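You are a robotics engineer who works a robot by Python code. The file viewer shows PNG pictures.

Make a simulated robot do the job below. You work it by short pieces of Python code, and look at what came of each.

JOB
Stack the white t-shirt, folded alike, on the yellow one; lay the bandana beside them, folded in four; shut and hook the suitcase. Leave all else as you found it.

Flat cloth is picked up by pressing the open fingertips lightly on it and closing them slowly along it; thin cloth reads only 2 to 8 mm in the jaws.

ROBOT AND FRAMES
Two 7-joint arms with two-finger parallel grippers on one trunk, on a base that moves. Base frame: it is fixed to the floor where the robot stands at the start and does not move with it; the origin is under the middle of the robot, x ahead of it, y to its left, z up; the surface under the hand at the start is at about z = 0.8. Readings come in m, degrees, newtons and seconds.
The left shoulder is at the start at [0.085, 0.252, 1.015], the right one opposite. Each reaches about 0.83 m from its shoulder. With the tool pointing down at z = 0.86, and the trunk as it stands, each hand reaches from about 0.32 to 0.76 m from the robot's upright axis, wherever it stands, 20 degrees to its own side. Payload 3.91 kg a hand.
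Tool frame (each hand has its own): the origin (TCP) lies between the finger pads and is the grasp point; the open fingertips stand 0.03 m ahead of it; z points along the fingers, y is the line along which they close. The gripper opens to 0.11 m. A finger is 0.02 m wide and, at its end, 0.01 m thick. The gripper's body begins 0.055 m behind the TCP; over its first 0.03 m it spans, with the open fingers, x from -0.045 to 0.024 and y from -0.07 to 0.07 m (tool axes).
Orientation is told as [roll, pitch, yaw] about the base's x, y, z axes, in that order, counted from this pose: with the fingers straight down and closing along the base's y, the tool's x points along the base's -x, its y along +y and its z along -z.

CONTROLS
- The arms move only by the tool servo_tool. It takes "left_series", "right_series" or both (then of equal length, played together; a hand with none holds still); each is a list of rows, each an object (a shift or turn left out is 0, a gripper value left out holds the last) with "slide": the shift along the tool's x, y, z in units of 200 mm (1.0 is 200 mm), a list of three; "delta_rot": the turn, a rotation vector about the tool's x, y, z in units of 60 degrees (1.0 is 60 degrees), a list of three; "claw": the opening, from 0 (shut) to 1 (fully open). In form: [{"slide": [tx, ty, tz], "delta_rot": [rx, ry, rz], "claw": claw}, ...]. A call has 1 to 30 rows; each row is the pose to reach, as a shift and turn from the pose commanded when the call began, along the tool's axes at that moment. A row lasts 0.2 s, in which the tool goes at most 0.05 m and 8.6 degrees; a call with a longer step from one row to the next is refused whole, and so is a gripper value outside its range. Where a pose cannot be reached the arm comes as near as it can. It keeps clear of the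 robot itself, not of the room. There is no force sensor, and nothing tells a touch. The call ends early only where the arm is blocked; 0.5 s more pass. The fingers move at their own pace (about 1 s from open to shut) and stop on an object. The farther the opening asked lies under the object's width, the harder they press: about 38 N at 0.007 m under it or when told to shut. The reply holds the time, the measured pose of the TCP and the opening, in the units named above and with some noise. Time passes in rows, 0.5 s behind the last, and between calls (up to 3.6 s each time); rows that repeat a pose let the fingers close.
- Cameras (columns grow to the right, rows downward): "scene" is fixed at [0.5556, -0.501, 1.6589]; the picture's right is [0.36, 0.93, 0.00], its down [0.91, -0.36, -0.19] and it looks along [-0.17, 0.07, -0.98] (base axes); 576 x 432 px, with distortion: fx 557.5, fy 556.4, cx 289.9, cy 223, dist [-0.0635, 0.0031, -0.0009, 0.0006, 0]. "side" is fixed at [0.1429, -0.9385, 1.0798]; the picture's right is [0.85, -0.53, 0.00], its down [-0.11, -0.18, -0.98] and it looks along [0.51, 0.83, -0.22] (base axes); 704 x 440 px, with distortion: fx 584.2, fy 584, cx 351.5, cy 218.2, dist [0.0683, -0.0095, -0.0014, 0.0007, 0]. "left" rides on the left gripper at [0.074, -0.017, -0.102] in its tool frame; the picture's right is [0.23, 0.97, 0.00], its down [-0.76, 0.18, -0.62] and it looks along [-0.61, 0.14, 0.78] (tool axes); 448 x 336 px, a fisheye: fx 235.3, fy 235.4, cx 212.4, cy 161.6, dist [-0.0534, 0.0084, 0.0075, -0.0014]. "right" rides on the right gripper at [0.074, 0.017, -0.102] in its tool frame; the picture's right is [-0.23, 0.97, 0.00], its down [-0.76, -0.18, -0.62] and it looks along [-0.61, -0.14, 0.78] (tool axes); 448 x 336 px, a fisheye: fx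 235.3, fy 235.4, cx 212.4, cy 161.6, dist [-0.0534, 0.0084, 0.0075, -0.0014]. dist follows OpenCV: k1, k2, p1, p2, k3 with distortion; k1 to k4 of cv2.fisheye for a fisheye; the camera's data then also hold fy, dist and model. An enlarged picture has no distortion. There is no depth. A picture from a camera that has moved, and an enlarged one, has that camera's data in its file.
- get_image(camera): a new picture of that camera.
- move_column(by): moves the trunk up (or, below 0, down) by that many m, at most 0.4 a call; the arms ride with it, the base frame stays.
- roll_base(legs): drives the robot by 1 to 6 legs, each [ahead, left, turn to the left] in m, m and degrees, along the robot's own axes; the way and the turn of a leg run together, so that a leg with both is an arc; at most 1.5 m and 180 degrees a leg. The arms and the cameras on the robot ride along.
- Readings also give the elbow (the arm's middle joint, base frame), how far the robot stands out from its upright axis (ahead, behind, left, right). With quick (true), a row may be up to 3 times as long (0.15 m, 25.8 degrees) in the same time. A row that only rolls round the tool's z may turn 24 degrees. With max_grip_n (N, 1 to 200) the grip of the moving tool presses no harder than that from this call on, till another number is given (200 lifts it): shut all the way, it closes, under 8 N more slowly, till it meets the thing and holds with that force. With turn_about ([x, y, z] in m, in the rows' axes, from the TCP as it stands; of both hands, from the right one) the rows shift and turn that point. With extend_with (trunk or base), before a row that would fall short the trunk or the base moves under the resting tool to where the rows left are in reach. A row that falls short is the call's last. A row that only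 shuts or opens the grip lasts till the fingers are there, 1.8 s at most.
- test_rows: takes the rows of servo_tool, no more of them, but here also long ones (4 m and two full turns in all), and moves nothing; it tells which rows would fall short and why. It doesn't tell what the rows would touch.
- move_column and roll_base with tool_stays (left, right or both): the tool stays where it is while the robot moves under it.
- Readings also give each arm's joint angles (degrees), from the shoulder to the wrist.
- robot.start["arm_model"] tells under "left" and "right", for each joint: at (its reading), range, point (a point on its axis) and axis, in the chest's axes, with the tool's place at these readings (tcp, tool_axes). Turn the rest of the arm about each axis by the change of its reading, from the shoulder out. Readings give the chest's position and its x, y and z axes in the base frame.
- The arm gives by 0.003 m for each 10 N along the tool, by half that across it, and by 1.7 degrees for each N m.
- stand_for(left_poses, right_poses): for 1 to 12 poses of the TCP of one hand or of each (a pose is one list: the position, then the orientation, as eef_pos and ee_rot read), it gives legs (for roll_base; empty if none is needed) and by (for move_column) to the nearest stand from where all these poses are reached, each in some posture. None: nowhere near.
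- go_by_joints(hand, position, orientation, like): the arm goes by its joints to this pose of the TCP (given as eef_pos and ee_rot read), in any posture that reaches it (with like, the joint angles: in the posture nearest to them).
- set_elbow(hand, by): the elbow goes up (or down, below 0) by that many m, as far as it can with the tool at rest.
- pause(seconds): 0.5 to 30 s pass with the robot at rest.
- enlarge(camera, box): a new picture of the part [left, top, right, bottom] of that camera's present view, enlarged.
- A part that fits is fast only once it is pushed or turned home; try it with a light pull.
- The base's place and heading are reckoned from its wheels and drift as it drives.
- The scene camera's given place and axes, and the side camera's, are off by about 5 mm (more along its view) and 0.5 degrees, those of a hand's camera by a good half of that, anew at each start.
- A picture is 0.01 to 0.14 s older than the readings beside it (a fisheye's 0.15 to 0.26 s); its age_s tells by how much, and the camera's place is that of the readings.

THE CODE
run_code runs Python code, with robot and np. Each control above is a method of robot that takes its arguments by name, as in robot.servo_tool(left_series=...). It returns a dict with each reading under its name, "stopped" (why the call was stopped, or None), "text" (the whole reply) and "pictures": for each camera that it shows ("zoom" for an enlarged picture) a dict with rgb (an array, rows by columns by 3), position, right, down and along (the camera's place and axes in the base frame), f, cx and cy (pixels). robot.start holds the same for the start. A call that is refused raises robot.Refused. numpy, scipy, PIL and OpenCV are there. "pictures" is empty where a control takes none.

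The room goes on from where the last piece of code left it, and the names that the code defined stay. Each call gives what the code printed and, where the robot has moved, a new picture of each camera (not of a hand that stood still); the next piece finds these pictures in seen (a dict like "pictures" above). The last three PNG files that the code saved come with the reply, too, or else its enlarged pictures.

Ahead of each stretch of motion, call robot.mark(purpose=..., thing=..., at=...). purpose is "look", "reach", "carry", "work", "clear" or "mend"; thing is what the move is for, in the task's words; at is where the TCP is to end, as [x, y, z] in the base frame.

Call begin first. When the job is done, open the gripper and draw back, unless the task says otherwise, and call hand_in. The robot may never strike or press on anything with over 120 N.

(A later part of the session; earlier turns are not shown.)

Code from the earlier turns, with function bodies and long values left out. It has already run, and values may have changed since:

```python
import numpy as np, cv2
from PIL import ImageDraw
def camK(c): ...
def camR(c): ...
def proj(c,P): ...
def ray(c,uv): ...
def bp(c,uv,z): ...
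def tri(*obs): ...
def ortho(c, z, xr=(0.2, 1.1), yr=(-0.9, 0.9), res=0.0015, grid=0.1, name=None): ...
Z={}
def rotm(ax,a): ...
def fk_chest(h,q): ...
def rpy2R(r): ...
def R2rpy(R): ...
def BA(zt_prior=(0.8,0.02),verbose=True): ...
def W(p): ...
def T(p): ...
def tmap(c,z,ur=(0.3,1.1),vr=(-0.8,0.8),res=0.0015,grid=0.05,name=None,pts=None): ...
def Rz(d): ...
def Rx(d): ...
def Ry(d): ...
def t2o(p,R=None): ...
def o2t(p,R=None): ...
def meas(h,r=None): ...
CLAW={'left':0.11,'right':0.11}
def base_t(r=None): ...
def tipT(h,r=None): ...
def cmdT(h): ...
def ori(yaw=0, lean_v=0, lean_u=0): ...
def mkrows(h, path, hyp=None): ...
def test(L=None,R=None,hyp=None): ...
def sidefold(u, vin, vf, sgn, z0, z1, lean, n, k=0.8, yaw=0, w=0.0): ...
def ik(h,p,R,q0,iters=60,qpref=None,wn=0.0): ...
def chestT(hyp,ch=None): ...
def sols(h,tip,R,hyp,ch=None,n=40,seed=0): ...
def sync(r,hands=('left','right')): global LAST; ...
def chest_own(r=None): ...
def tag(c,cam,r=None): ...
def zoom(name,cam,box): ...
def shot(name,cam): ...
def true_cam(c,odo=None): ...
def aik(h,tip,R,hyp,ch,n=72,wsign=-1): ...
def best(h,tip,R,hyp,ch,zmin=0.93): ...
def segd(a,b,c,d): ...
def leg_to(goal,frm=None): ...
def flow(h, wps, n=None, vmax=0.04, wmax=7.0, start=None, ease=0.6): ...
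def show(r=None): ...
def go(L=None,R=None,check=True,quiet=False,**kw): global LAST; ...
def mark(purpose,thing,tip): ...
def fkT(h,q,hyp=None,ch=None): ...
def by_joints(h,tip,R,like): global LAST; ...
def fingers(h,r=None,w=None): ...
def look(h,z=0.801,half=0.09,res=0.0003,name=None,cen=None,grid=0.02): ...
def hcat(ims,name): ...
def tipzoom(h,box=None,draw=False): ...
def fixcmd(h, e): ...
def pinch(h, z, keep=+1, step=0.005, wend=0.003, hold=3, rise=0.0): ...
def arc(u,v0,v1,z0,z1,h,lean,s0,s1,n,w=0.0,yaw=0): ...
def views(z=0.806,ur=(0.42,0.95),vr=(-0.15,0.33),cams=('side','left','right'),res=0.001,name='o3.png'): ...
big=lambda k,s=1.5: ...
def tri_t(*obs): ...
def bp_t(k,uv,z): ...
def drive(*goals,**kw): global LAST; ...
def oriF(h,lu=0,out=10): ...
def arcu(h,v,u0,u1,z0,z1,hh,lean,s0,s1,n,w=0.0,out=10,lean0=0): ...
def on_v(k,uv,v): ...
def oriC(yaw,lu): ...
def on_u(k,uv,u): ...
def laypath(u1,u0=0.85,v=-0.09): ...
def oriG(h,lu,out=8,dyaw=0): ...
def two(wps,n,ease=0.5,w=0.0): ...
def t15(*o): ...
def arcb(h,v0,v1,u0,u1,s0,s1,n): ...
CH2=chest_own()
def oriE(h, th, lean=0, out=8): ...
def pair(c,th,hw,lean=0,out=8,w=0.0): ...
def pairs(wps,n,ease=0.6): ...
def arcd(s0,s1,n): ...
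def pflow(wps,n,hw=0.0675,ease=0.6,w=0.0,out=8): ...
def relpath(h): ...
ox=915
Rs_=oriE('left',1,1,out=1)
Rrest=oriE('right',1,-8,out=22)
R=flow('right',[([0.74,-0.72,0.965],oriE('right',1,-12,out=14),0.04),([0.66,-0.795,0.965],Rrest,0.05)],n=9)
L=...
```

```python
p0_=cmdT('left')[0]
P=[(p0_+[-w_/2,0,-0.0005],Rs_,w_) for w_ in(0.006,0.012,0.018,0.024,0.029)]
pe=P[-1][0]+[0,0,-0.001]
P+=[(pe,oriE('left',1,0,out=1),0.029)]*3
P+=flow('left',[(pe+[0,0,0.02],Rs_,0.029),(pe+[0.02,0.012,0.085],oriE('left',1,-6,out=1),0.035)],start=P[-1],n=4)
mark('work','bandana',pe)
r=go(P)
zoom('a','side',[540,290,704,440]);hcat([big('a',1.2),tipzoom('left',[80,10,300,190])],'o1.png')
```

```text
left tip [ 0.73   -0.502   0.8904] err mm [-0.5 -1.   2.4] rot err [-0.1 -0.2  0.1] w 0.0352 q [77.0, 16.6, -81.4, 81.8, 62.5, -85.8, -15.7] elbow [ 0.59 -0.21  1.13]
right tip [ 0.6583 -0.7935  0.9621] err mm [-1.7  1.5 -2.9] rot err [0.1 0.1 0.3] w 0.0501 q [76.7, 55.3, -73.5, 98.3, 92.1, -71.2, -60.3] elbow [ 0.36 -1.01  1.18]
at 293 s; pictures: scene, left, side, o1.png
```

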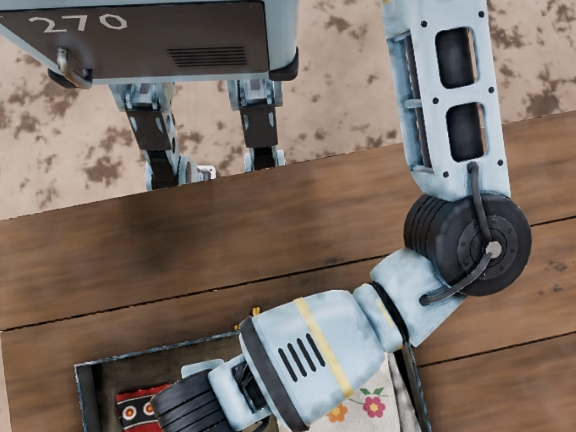

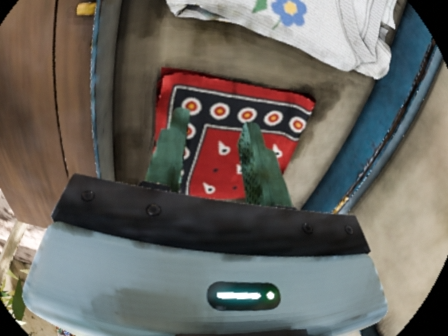

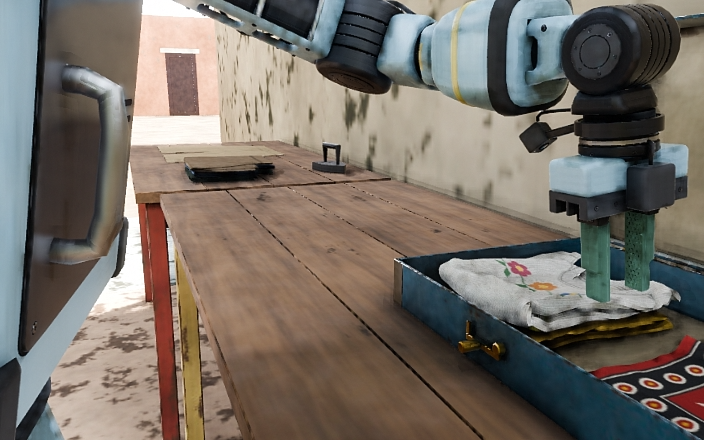

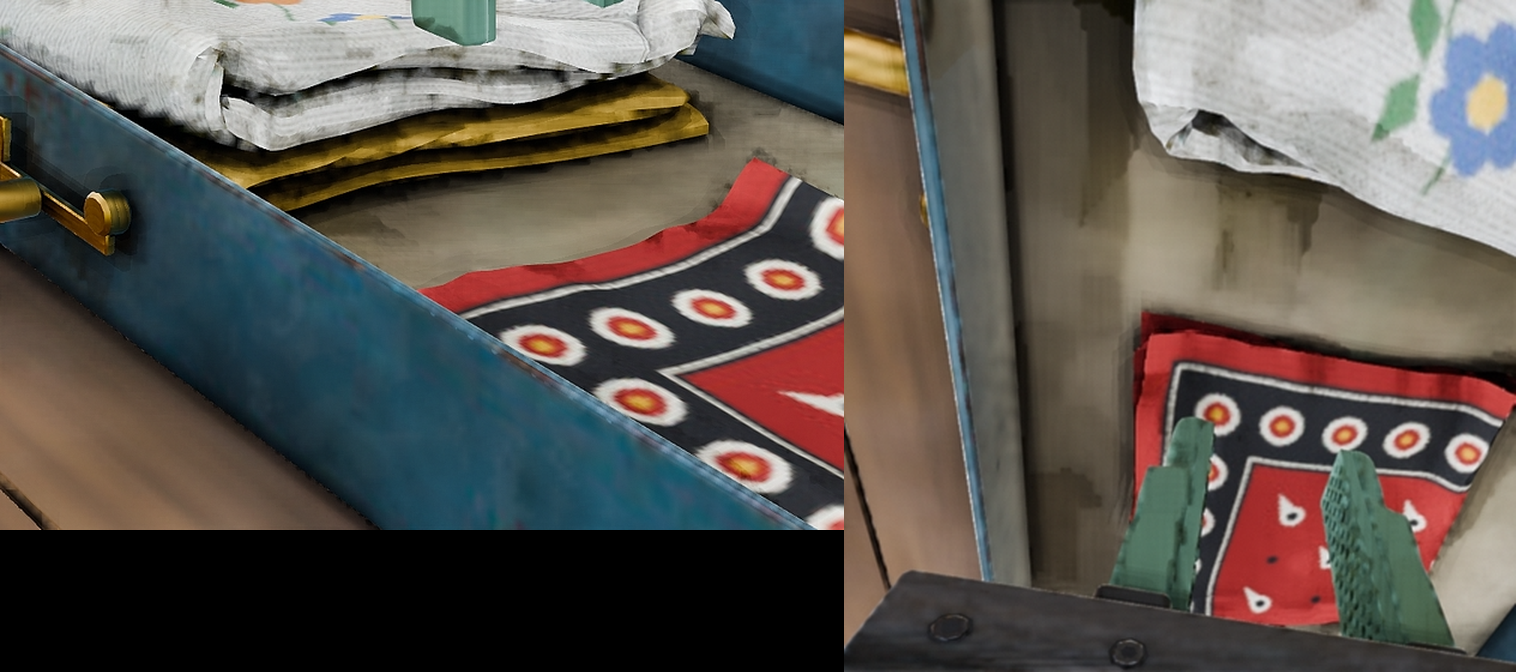

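```python
zoom('c','right',[0,110,130,320]);zoom('lid2','side',[560,0,704,260]);hcat([big('c',1.9),big('lid2',1.4)],'o1.png');print(Z['c']['rgb'].shape,Z['lid2']['rgb'].shape)
big('lid',1.2).save('o2.png');print(Z['lid']['cam'])
```

```text
(448, 448, 3) (442, 704, 3)
side
at 293 s; pictures: o1.png, o2.png
```

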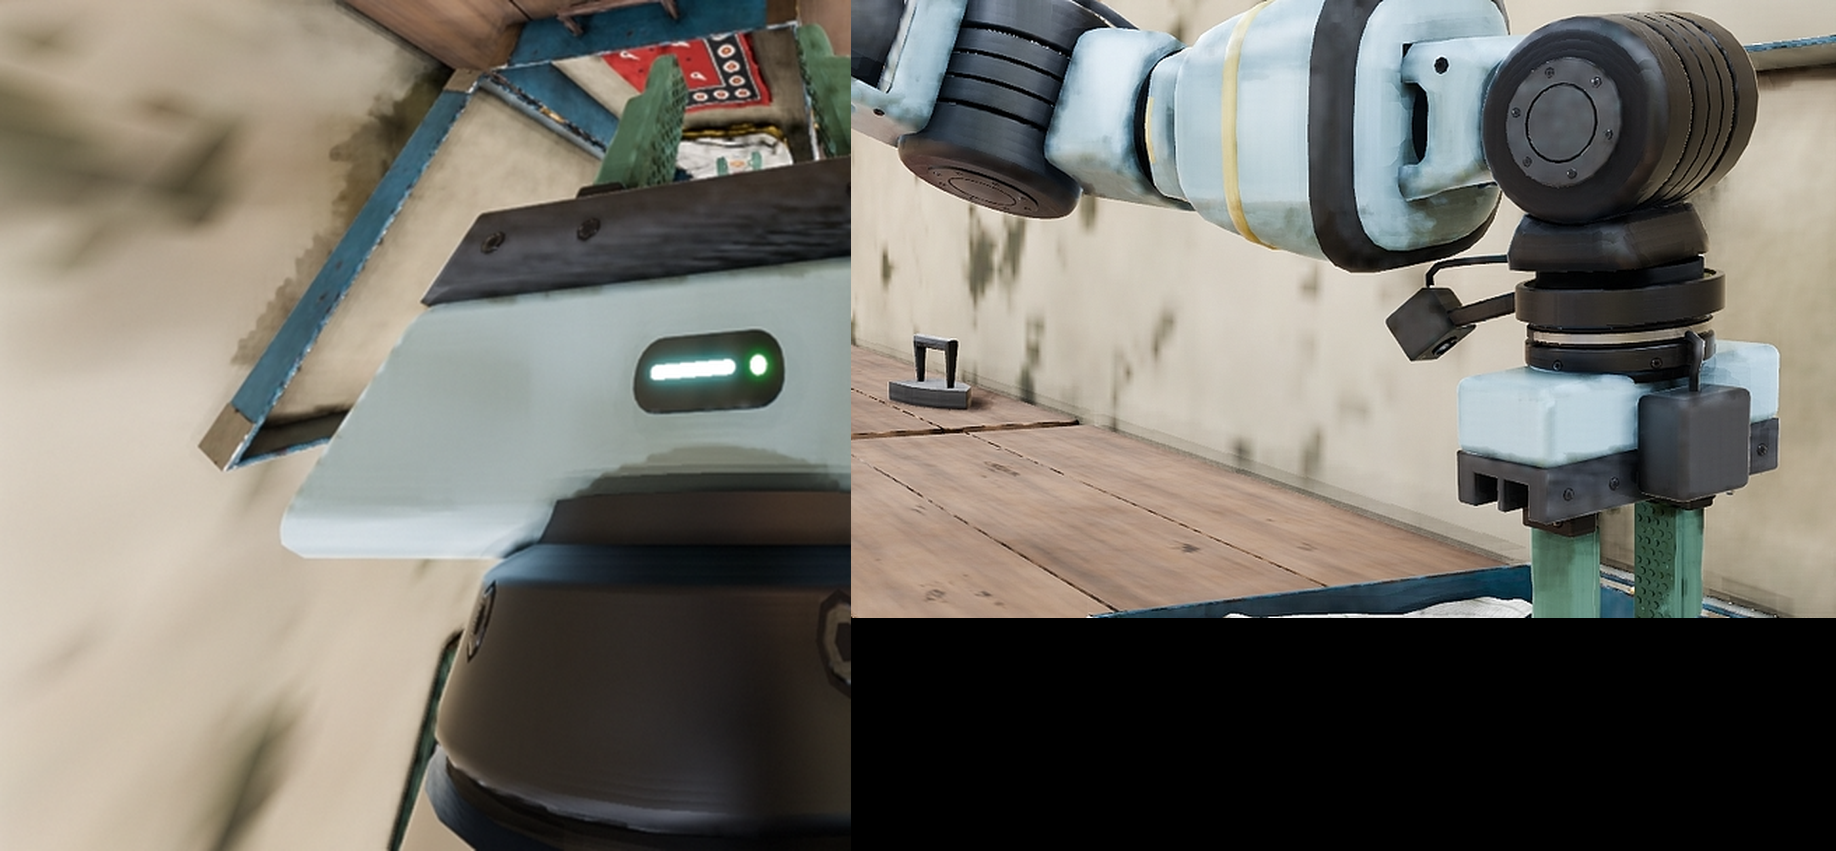

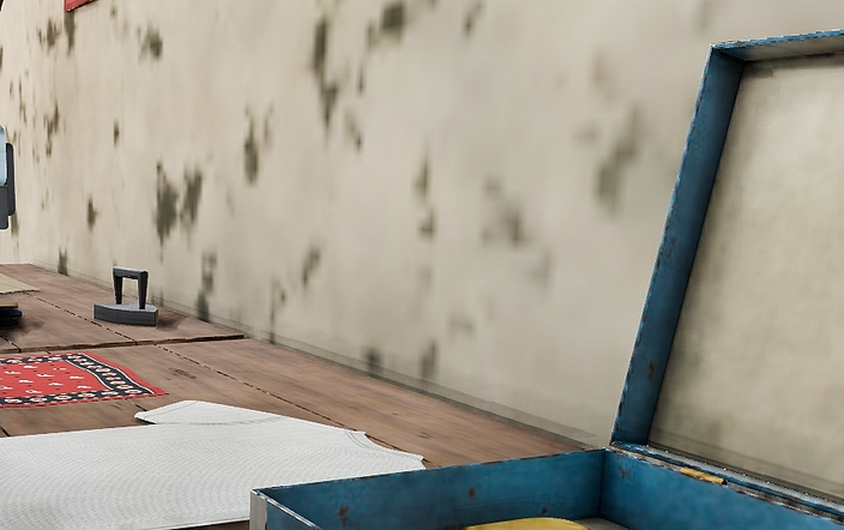

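```python
for nme,uv in dict(A=(223,470),B=(198,446),rim0=(477,83),back0=(456,68),case=(498,68),casefront=(800,22)).items():
    print(nme,on_v('c',(uv[0]/1.9,uv[1]/1.9),-0.697 if nme!='casefront' else -0.702))
for nme,uv in dict(A=(711,45),Bin=(745,62),rim0=(609,443),back0in=(647,446),case=(606,448),casefront=(252,489)).items():
    print(nme,on_v('lid',(uv[0]/1.2,uv[1]/1.2),{'casefront':-0.229,'Bin':-0.226,'back0in':-0.227}.get(nme,-0.224)))
print('wall/table edge',bp_t('lid',(450/1.2,402/1.2),0.80),bp_t('lid',(590/1.2,445/1.2),0.80),bp_t('lid',(250/1.2,338/1.2),0.80))
```

```text
A [[ 1.0119 -0.697   1.1632]]
B [[ 1.0478 -0.697   1.1555]]
rim0 [[ 0.9506 -0.697   0.8744]]
back0 [[ 0.9899 -0.697   0.8508]]
case [[ 0.9319 -0.697   0.8586]]
casefront [[ 0.6325 -0.702   0.858 ]]
A [[ 1.0063 -0.224   1.1632]]
Bin [[ 1.0397 -0.226   1.1517]]
rim0 [[ 0.9419 -0.224   0.8615]]
back0in [[ 0.9778 -0.227   0.8563]]
case [[ 0.9393 -0.224   0.8576]]
casefront [[ 0.6291 -0.229   0.8593]]
wall/table edge [1.0872 0.1915 0.8   ] [ 1.0967 -0.0333  0.8   ] [1.077  0.7246 0.8   ]
at 293 s; pictures: none, as the robot has not moved
```

```python
HG=np.array([0.941,0.859]);RLID=0.3113;DL=0.039;VL=-0.372
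def lidpose(phi,al,dA,gA,w,v=VL):
    p=np.radians(phi);a=np.radians(al)
    A=HG+RLID*np.array([-np.cos(p),np.sin(p)]);t=np.array([np.cos(a),-np.sin(a)]);y=np.array([np.sin(a),np.cos(a)])
    c=A+dA*t+(w/2-gA)*y
    return np.array([c[0],v-0.0157*0+0.0157*(c[0]-0.94),c[1]]),oriE('left',0.9,-(90-al),out=0),w
pre=lidpose(102.4,55,-0.022,0.012,0.05);inn=lidpose(102.4,55,0.044,0.012,0.05)
print(pre[0],inn[0])
L=flow('left',[([0.80,-0.44,1.04],oriE('left',1,-22,out=0),0.045),([0.92,-0.385,1.18],oriE('left',1,-33,out=0),0.05),pre],n=15)
print(test(L))
sched=np.array([[102.4,55,0.044,0.012,0.05],[100,55,0.044,0.017,0.045],[90,55,0.041,0.011,0.043],[80,55,0.036,0.003,0.043],[70,55,0.031,0,0.046],[55,56,0.025,0,0.052],[40,57,0.021,0,0.062],[25,58,0.018,0,0.08],[12,60,0.015,0,0.10],[3.5,60,0.012,0,0.105]])
def lidrow(phi): return lidpose(phi,*[np.interp(-phi,-sched[:,0],sched[:,i]) for i in(1,2,3,4)])
arc=[lidrow(p) for p in np.linspace(100,3.5,14)]
print(test(L[3::4]+[pre,inn]+arc))
for p in (pre,inn,arc[5],arc[9],arc[-1]):
    print(p[0],best('left',p[0],p[1],base_t(),CH2)[:3])
```

```text
[ 1.0059 -0.371   1.1885] [ 1.0437 -0.3704  1.1345]
every row is in reach
left hand would fall short: row 5 (row 5: the arm is stretched; short by 0.028 m and 0.0 degrees; another posture of the arm reaches the last pose; with extend_with the robot looks for a place from which the rows are in reach)
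[ 1.0059 -0.371   1.1885] (np.float64(5.270349781539451), array([102.3519,   9.8405, -59.9004,  34.1441,  48.0231, -78.2378,
       -60.5796]), array([ 0.6101, -0.251 ,  1.2817]))
[ 1.0437 -0.3704  1.1345] (-99, None, None)
[ 0.8352 -0.3736  1.1267] (np.float64(39.300716663073345), array([ 115.6298,   36.9809, -101.7578,   99.5044,   68.6982,  -75.6993,
        -14.0294]), array([ 0.5759, -0.0985,  1.3233]))
[ 0.7206 -0.3754  1.0317] (np.float64(20.726511027884), array([ 88.2589,  42.3648, -83.4343, 123.2735,  49.654 , -92.9657,
        -2.0675]), array([ 0.567 , -0.0713,  1.2019]))
[ 0.6817 -0.3761  0.8939] (np.float64(23.114101008926042), array([ 58.4732,  39.8708, -74.831 , 120.8859,  27.1108, -91.4476,
        -6.4986]), array([ 0.5156, -0.0746,  1.0766]))
at 293 s; pictures: scene, side
```

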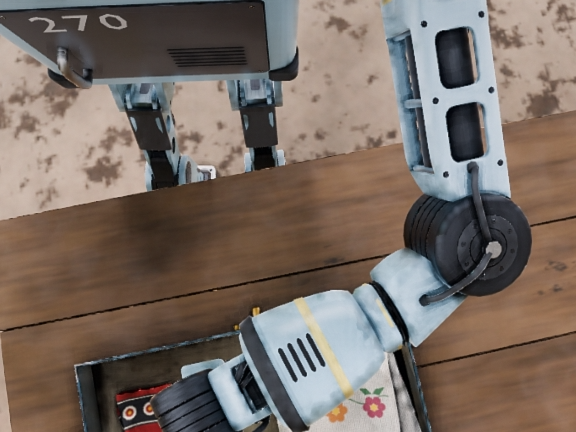

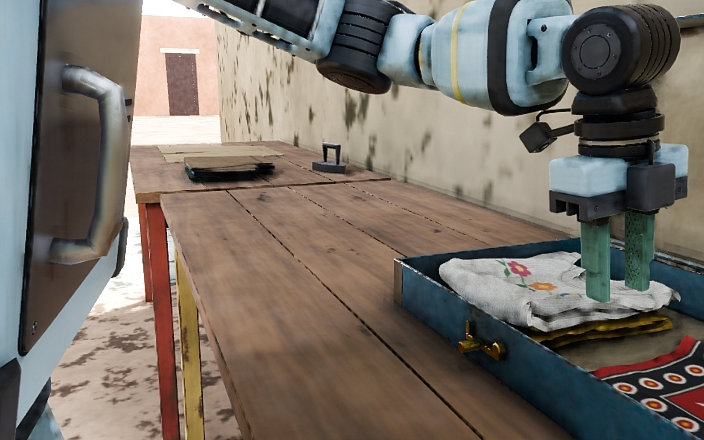

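```python
for VL,a0 in((-0.33,46),(-0.31,47),(-0.33,44)):
    pre=lidpose(102.4,a0,-0.020,0.021,0.054,VL);inn=lidpose(102.4,a0,0.046,0.021,0.054,VL)
    sched=np.array([[102.4,a0,0.046,0.021,0.054],[100,a0+1,0.046,0.026,0.05],[90,51,0.042,0.014,0.044],[80,54,0.036,0.004,0.043],[70,55,0.031,0,0.046],[55,56,0.025,0,0.052],[40,57,0.021,0,0.062],[25,58,0.018,0,0.08],[12,60,0.015,0,0.10],[3.5,60,0.012,0,0.105]])
    lidrow=lambda phi: lidpose(phi,*[np.interp(-phi,-sched[:,0],sched[:,i]) for i in(1,2,3,4)],v=VL)
    L=flow('left',[([0.80,-0.42,1.04],oriE('left',1,-25,out=0),0.045),([0.92,VL-0.015,1.175],oriE('left',1,-41,out=0),0.054),pre],n=15)
    arc=[lidrow(p) for p in np.linspace(100,3.5,14)]
    print(VL,a0,test(L[3::4]+[pre,inn]+arc))
    for p in (inn,arc[9],arc[-1]): print('  ',p[0],best('left',p[0],p[1],base_t(),CH2)[:2])
```

```text
-0.33 46 every row is in reach
   [ 1.0441 -0.3284  1.1341] (np.float64(8.515394234258956), array([ 92.3437,  14.8512, -53.195 ,  39.298 ,  37.1197, -66.0317,
       -61.0557]))
   [ 0.7206 -0.3334  1.0317] (np.float64(17.53125585986689), array([ 77.2044,  48.5562, -70.7136, 126.4687,  46.7092, -95.4993,
       -10.4667]))
   [ 0.6817 -0.3341  0.8939] (np.float64(19.963012029856984), array([ 36.6236,  39.2126, -48.9301, 124.037 ,  19.6053, -94.751 ,
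       -24.799 ]))
-0.31 47 every row is in reach
   [ 1.0436 -0.3084  1.1335] (np.float64(8.762990722946117), array([ 90.215 ,  15.0154, -44.3526,  39.6542,  31.9953, -68.36  ,
       -65.6509]))
   [ 0.7206 -0.3134  1.0317] (np.float64(16.36655589367443), array([ 70.6959,  50.725 , -63.0748, 127.6334,  45.4235, -96.628 ,
       -15.0252]))
   [ 0.6817 -0.3141  0.8939] (np.float64(18.815479291733), array([ 27.3653,  35.9734, -36.8315, 125.1845,  16.3061, -95.7402,
       -34.477 ]))
-0.33 44 every row is in reach
   [ 1.0451 -0.3283  1.1354] (np.float64(10.827181412480291), array([ 94.112 ,  17.8236, -63.1808,  42.4719,  43.2072, -62.9595,
       -56.138 ]))
   [ 0.7206 -0.3334  1.0317] (np.float64(17.53125585986689), array([ 77.2044,  48.5562, -70.7136, 126.4687,  46.7092, -95.4993,
       -10.4667]))
   [ 0.6817 -0.3341  0.8939] (np.float64(19.963012029856984), array([ 36.6236,  39.2126, -48.9301, 124.037 ,  19.6053, -94.751 ,
       -24.799 ]))
at 293 s; pictures: scene, side
```

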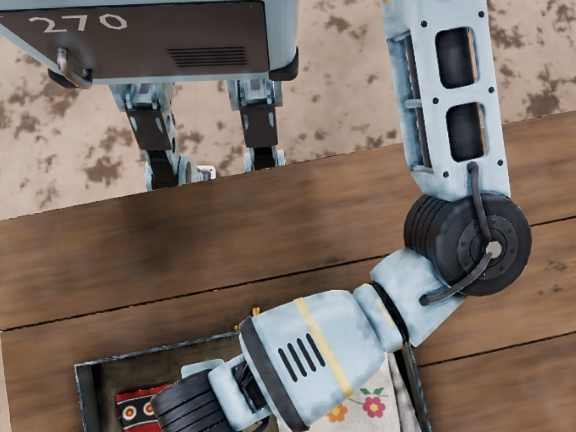

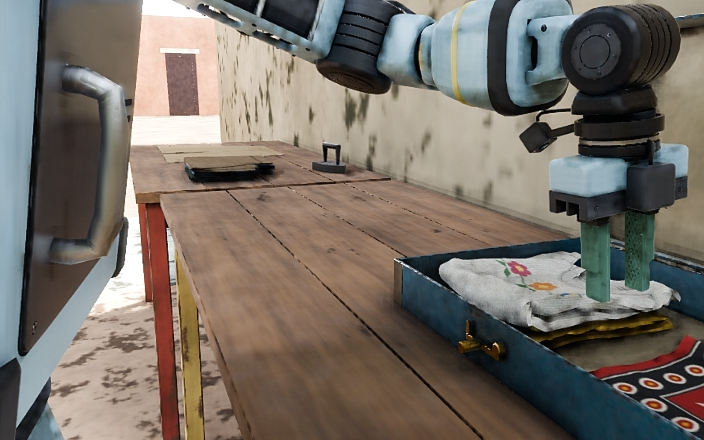

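```python
VL,a0=-0.33,46
pre=lidpose(102.4,a0,-0.020,0.021,0.054,VL);inn=lidpose(102.4,a0,0.046,0.021,0.054,VL)
sched=np.array([[102.4,a0,0.046,0.021,0.054],[100,a0+1,0.046,0.026,0.05],[90,51,0.042,0.014,0.044],[80,54,0.036,0.004,0.043],[70,55,0.031,0,0.046],[55,56,0.025,0,0.052],[40,57,0.021,0,0.062],[25,58,0.018,0,0.08],[12,60,0.015,0,0.10],[3.5,60,0.012,0,0.105]])
L=flow('left',[([0.80,-0.42,1.04],oriE('left',1,-25,out=0),0.045),([0.92,VL-0.015,1.175],oriE('left',1,-41,out=0),0.054),pre],n=15)
mark('reach','suitcase lid',inn[0])
r=go(L)
zoom('b','left',[110,10,340,200]);zoom('a','side',[600,0,704,70]);hcat([big('b',1.8),big('a',1.2)],'o1.png')
```

```text
left tip [ 0.9983 -0.3297  1.184 ] err mm [ 0.  -0.6  2.5] rot err [-0.1  0.2  0.2] w 0.0542 q [100.8, 26.8, -73.1, 60.5, 52.4, -72.8, -46.6] elbow [ 0.6  -0.16  1.26]
right tip [ 0.6583 -0.7934  0.9622] err mm [-1.7  1.6 -2.8] rot err [0.1 0.1 0.3] w 0.0501 q [76.8, 55.4, -73.5, 98.4, 92.1, -71.2, -60.2] elbow [ 0.36 -1.01  1.18]
at 297 s; pictures: scene, left, side, o1.png
```

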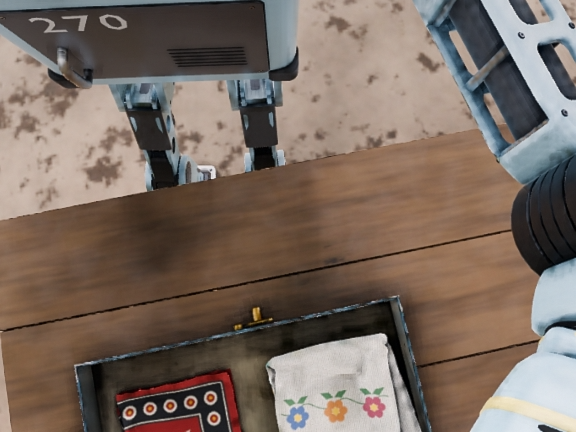

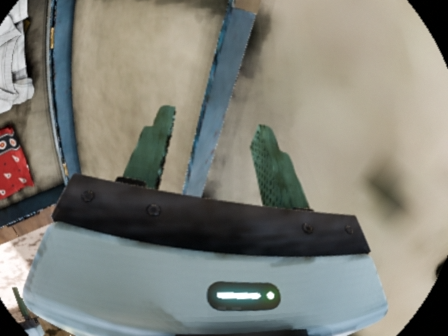

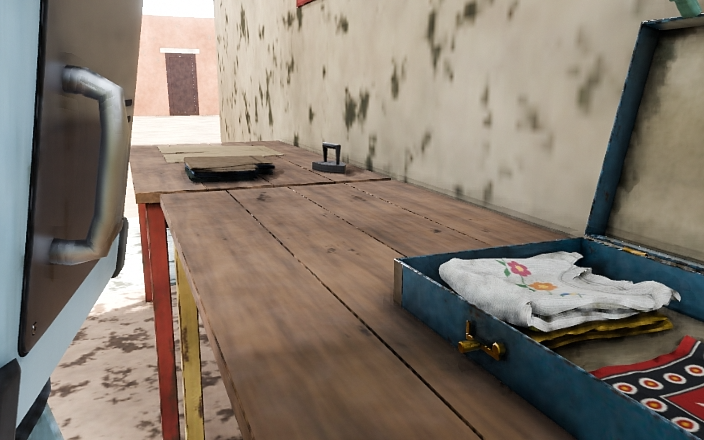

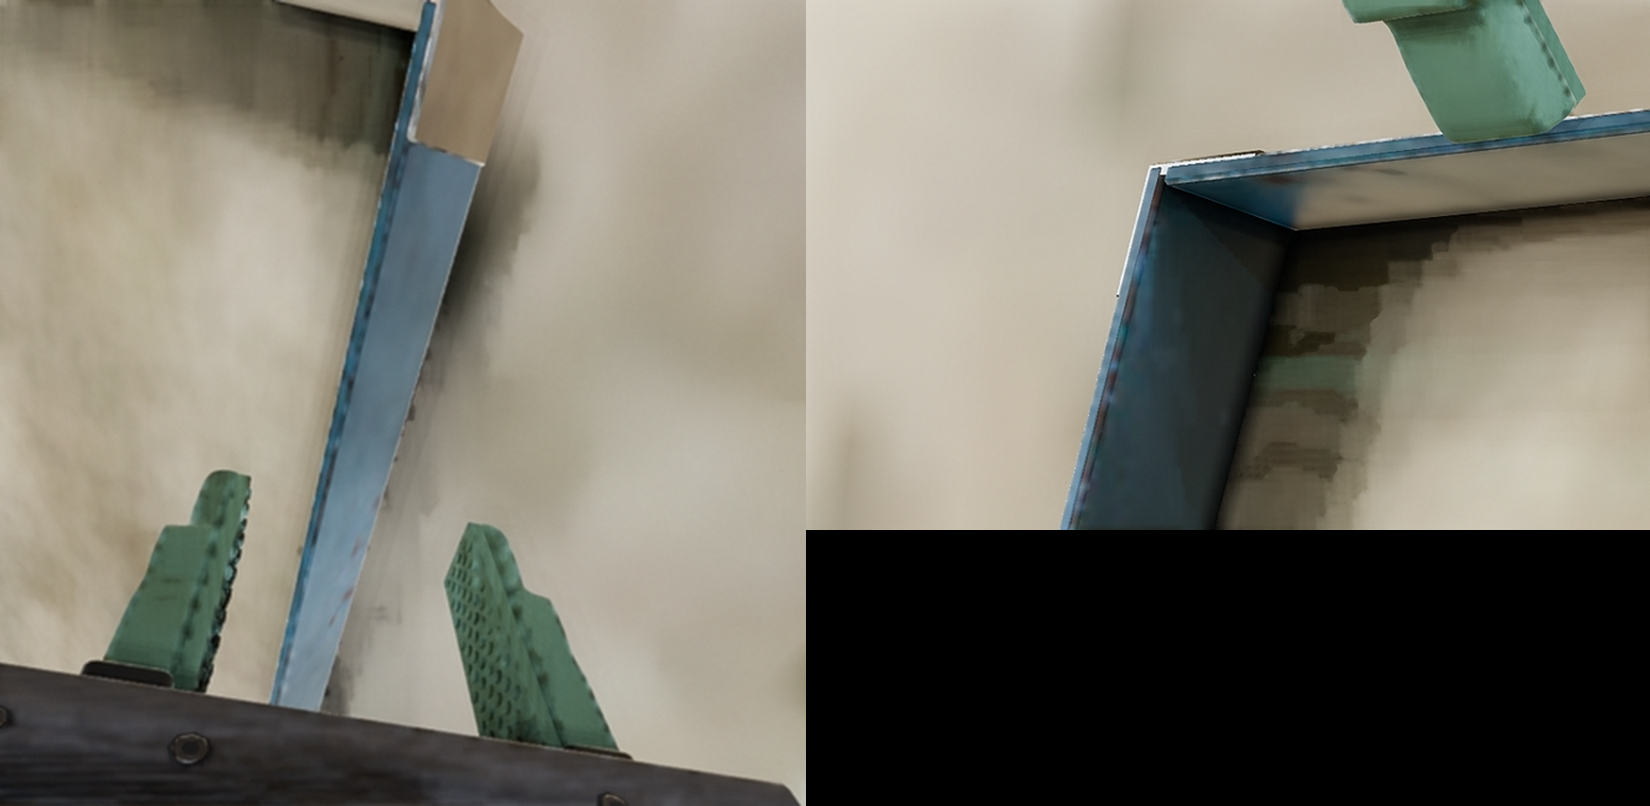

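```python
print('A corner',tri_t(('b',436/1.8,1/1.8),('a',(1151-806)/1.2,165/1.2)))
print('cap end',tri_t(('b',409/1.8,139/1.8),('a',(1256-806)/1.2,153/1.2)))
print('B corner',on_v('b',(523/1.8,36/1.8),-0.2235),'A',on_v('b',(436/1.8,1/1.8),-0.2235))
im=big('b',1.8);D=ImageDraw.Draw(im);cam=true_cam(Z['b'])
for (u_,z_,col) in((1.0078,1.163,(255,0,0)),(1.0459,1.1547,(0,255,0))):
    P=np.array([[u_-0.0157*(v_+0.36),v_,z_] for v_ in np.linspace(-0.225,-0.45,10)])
    for x,y in proj(cam,W(P))*1.8+0.4: D.ellipse([x-2,y-2,x+2,y+2],outline=col)
for x,y in proj(cam,W(fingers('left')))*1.8+0.4: D.ellipse([x-2,y-2,x+2,y+2],outline=(255,0,255))
im.save('o1.png')
```

```text
A corner (array([ 1.0021, -0.2296,  1.1637]), array([1.3, 1.3]))
cap end (array([ 1.0049, -0.2498,  1.1636]), array([0.4, 0.4]))
B corner [[ 1.0537 -0.2235  1.1482]] A [[ 1.035  -0.2235  1.1352]]
at 297 s; pictures: o1.png
```

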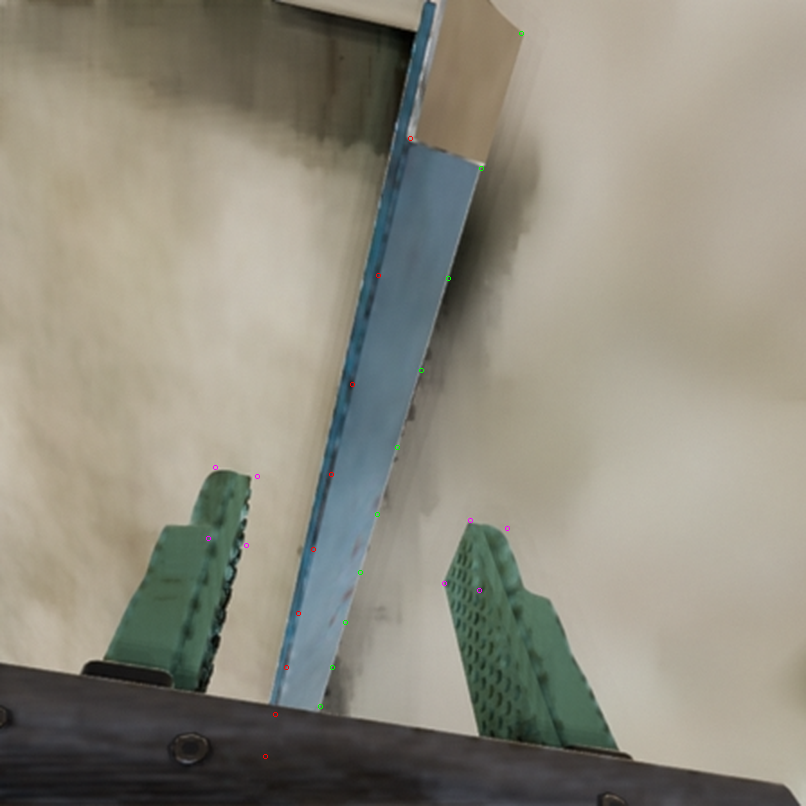

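```python
def lidrow(phi):
    p,Rm,w=lidpose(phi,*[np.interp(-phi,-sched[:,0],sched[:,i]) for i in(1,2,3,4)],v=VL);return p-[0,0,0.002],Rm,w
inn=lidrow(102.4)
mark('reach','suitcase lid',inn[0])
r=go(flow('left',[inn],n=4))
zoom('b','left',[110,10,340,200]);big('b',1.5).save('o1.png')
```

```text
left tip [ 1.0426 -0.3294  1.1329] err mm [-1.5 -1.   0.8] rot err [-0.1  0.2  0.2] w 0.0542 q [98.1, 18.1, -72.7, 39.9, 52.3, -61.9, -55.2] elbow [ 0.61 -0.21  1.25]
right tip [ 0.6583 -0.7933  0.9625] err mm [-1.7  1.7 -2.5] rot err [0.1 0.  0.2] w 0.0501 q [76.8, 55.4, -73.5, 98.4, 92.1, -71.2, -60.2] elbow [ 0.36 -1.01  1.18]
at 298 s; pictures: scene, left, side, o1.png
```

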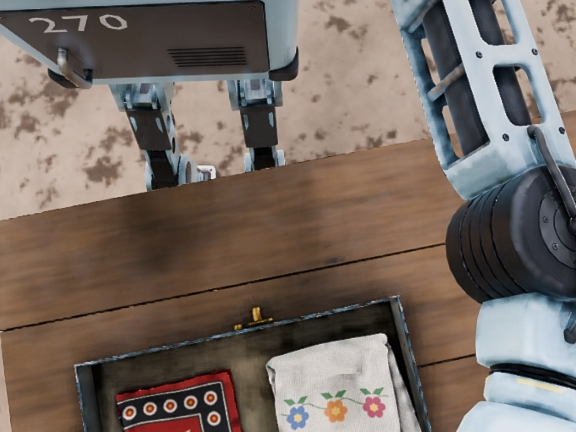

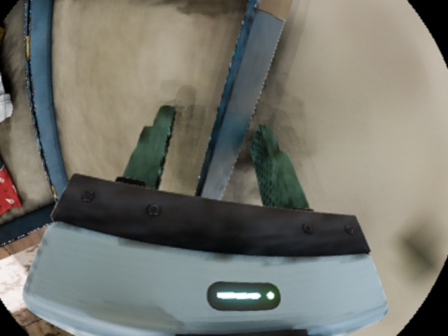

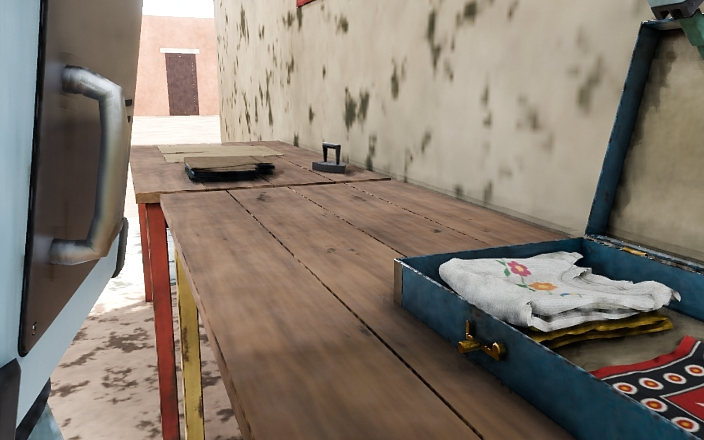

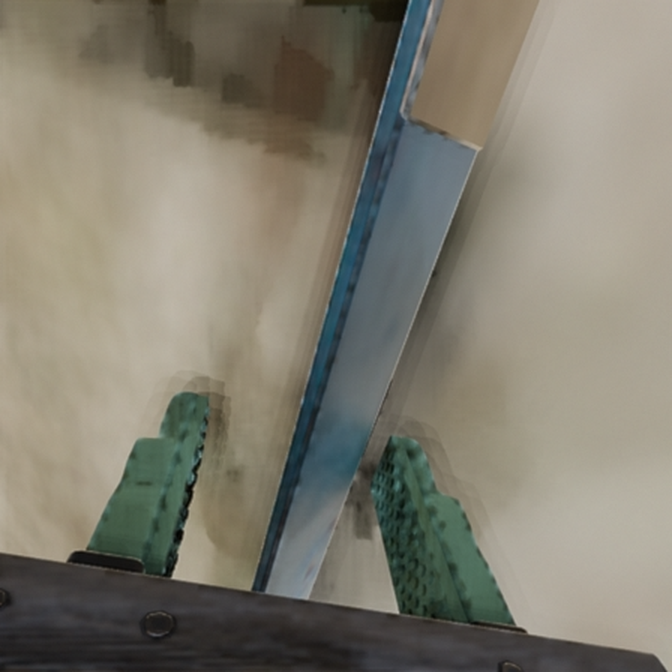

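```python
s_=np.linspace(0,1,16)[1:];s_=0.3*s_+0.7*(3*s_**2-2*s_**3)
P=[lidrow(102.4+(40-102.4)*x) for x in s_]
lastw=0.054;Q=[]
for p,Rm,w in P:
    if abs(w-lastw)<0.0035: 
        p=p+Rm[:,1]*(lastw-w)/2*(1 if w>0.0435 and p[0]<0.9 else 0);w=lastw
    lastw=w;Q.append((p,Rm,w))
print([round(q[2],4) for q in Q])
mark('work','suitcase lid',Q[-1][0])
r=go(Q)
zoom('b','left',[110,10,340,200]);shot('r','right');hcat([big('b',1.5),big('r',2)],'o1.png')
```

```text
[0.054, np.float64(0.0487), np.float64(0.0487), np.float64(0.044), np.float64(0.044), np.float64(0.044), np.float64(0.044), np.float64(0.044), np.float64(0.0489), np.float64(0.0489), np.float64(0.0536), np.float64(0.0536), np.float64(0.0589), np.float64(0.0589), np.float64(0.0589)]
left tip [ 0.7358 -0.333   1.0579] err mm [-2.9  0.1  2.4] rot err [ 0.  -0.3  0.2] w 0.0589 q [87.6, 49.5, -77.6, 124.2, 52.0, -92.4, -9.0] elbow [ 0.55 -0.04  1.21]
right tip [ 0.6583 -0.7936  0.9622] err mm [-1.7  1.4 -2.8] rot err [0.1 0.  0.2] w 0.0501 q [76.8, 55.4, -73.5, 98.3, 92.1, -71.2, -60.3] elbow [ 0.36 -1.01  1.18]
at 301 s; pictures: scene, left, side, o1.png
```

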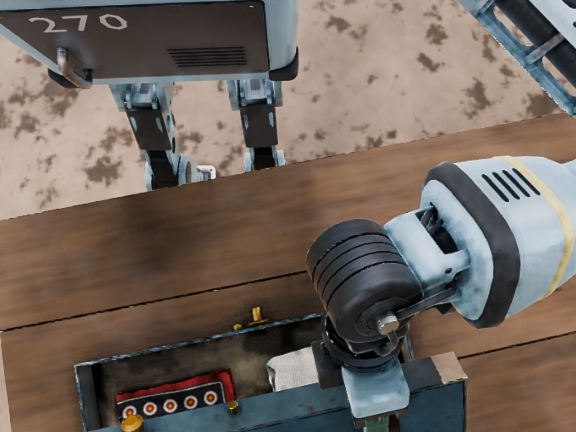

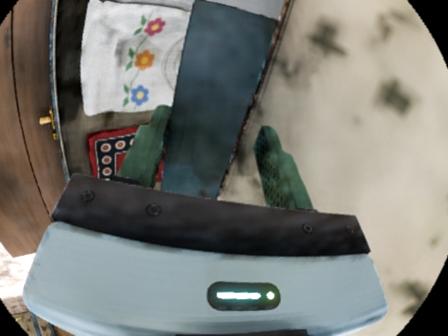

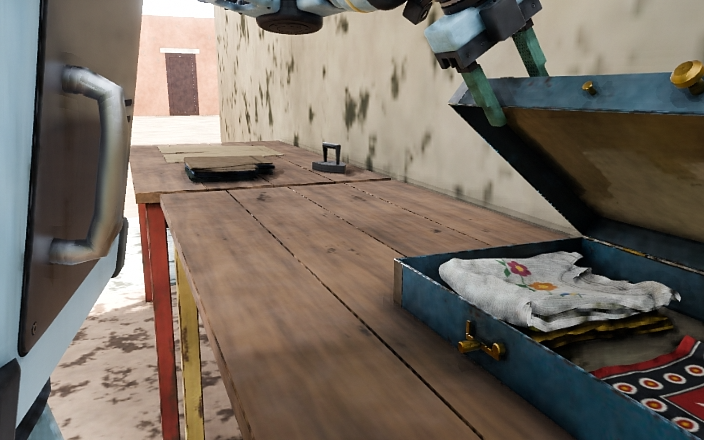

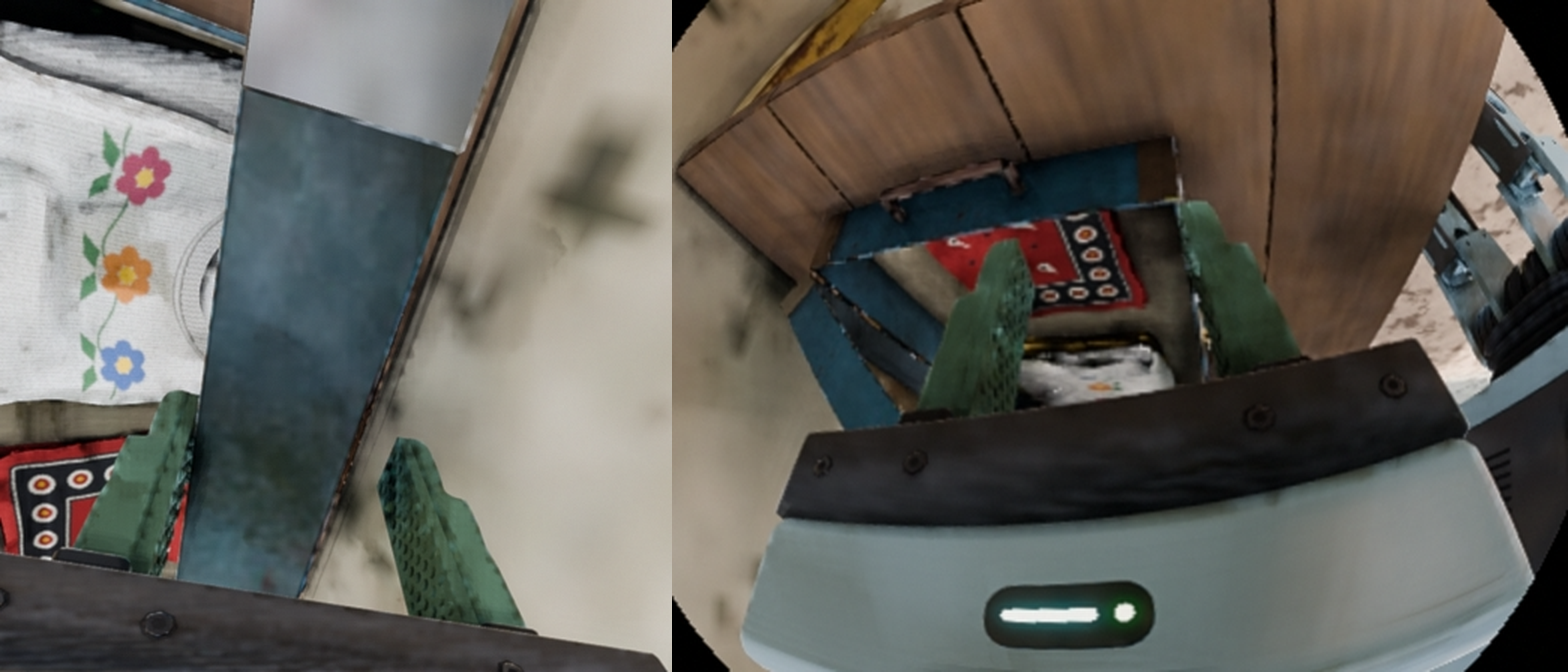

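```python
zoom('a','side',[430,40,620,150]);zoom('d','scene',[200,380,270,432]);hcat([big('a',1.6),big('d',1.2)],'o1.png')
```

```text
at 301 s; pictures: o1.png
```

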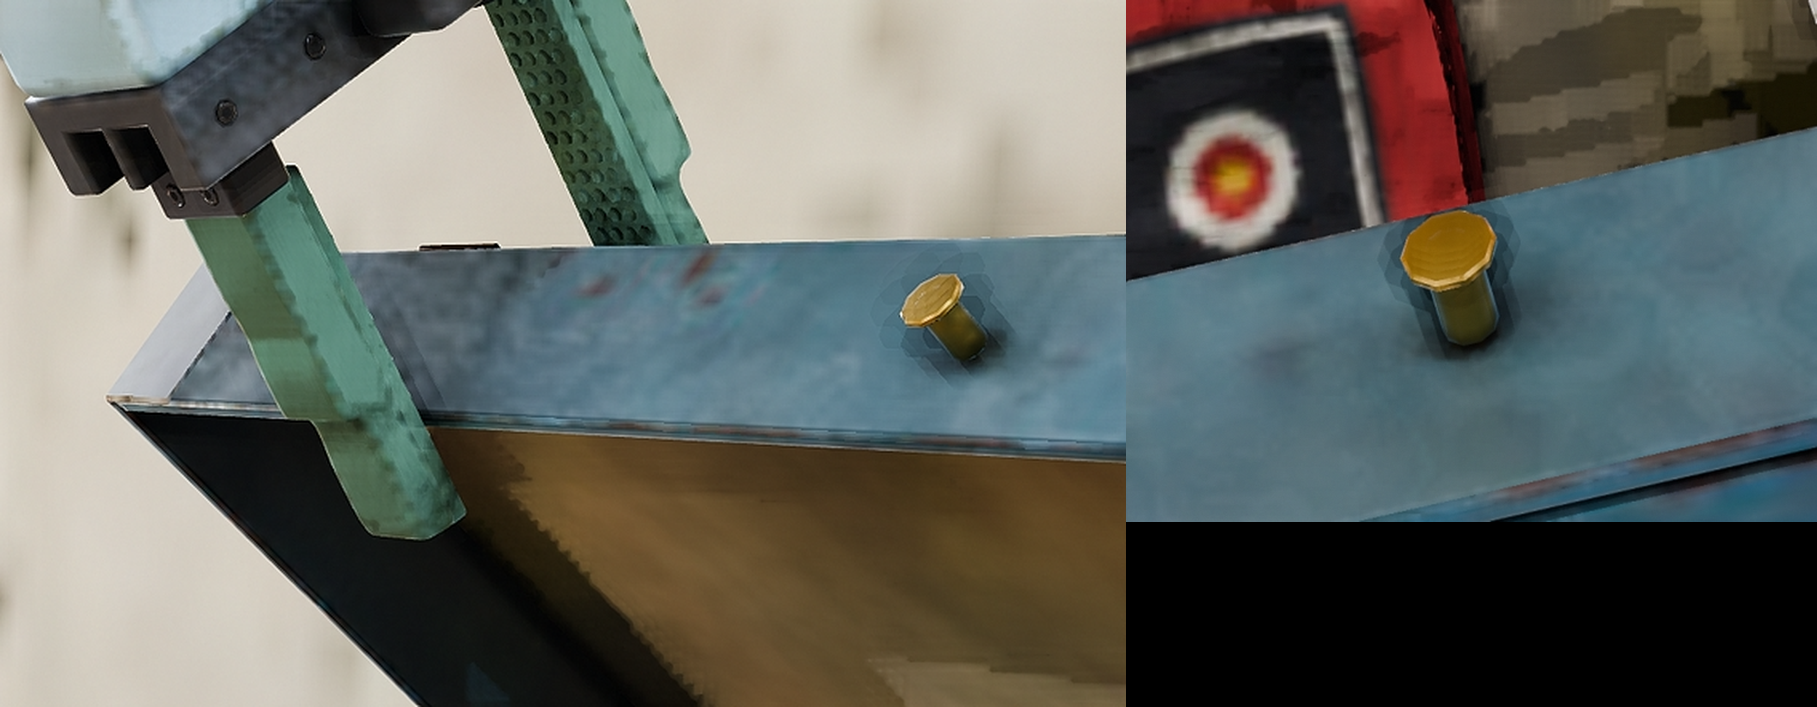

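```python
print('peg head',tri_t(('a',932/1.6,299/1.6),('d',(1449-1126)/1.2,246/1.2)))
s_=np.linspace(0,1,13)[1:];s_=0.25*s_+0.75*(3*s_**2-2*s_**3)
P=[lidrow(40+(3.8-40)*x) for x in s_]
lastw=CLAW['left'];Q=[]
for p,Rm,w in P:
    if abs(w-lastw)<0.0035: p=p+Rm[:,1]*(lastw-w)/2;w=lastw
    lastw=w;Q.append((p+[0.001,0,0],Rm,float(w)))
print([round(q[2],4) for q in Q])
mark('work','suitcase lid',Q[-1][0])
r=go(Q)
zoom('a','side',[380,200,560,370]);zoom('b','left',[60,10,340,200]);hcat([big('a',1.6),big('b',1.5)],'o1.png')
```

```text
peg head (array([ 0.7054, -0.4631,  1.0788]), array([0.3, 0.3]))
[0.0635, 0.0635, 0.0698, 0.0741, 0.0788, 0.0848, 0.0911, 0.0971, 0.101, 0.101, 0.101, 0.1048]
left tip [ 0.6804 -0.3344  0.8937] err mm [-2.4 -0.4  0.4] rot err [0.3 0.3 0.3] w 0.1055 q [70.4, 48.8, -89.2, 124.0, 32.1, -83.1, 0.4] elbow [ 0.52 -0.04  1.14]
right tip [ 0.6583 -0.7936  0.9623] err mm [-1.7  1.4 -2.7] rot err [0.1 0.  0.2] w 0.0501 q [76.7, 55.3, -73.5, 98.2, 92.1, -71.1, -60.4] elbow [ 0.36 -1.01  1.18]
at 304 s; pictures: scene, left, side, o1.png
```

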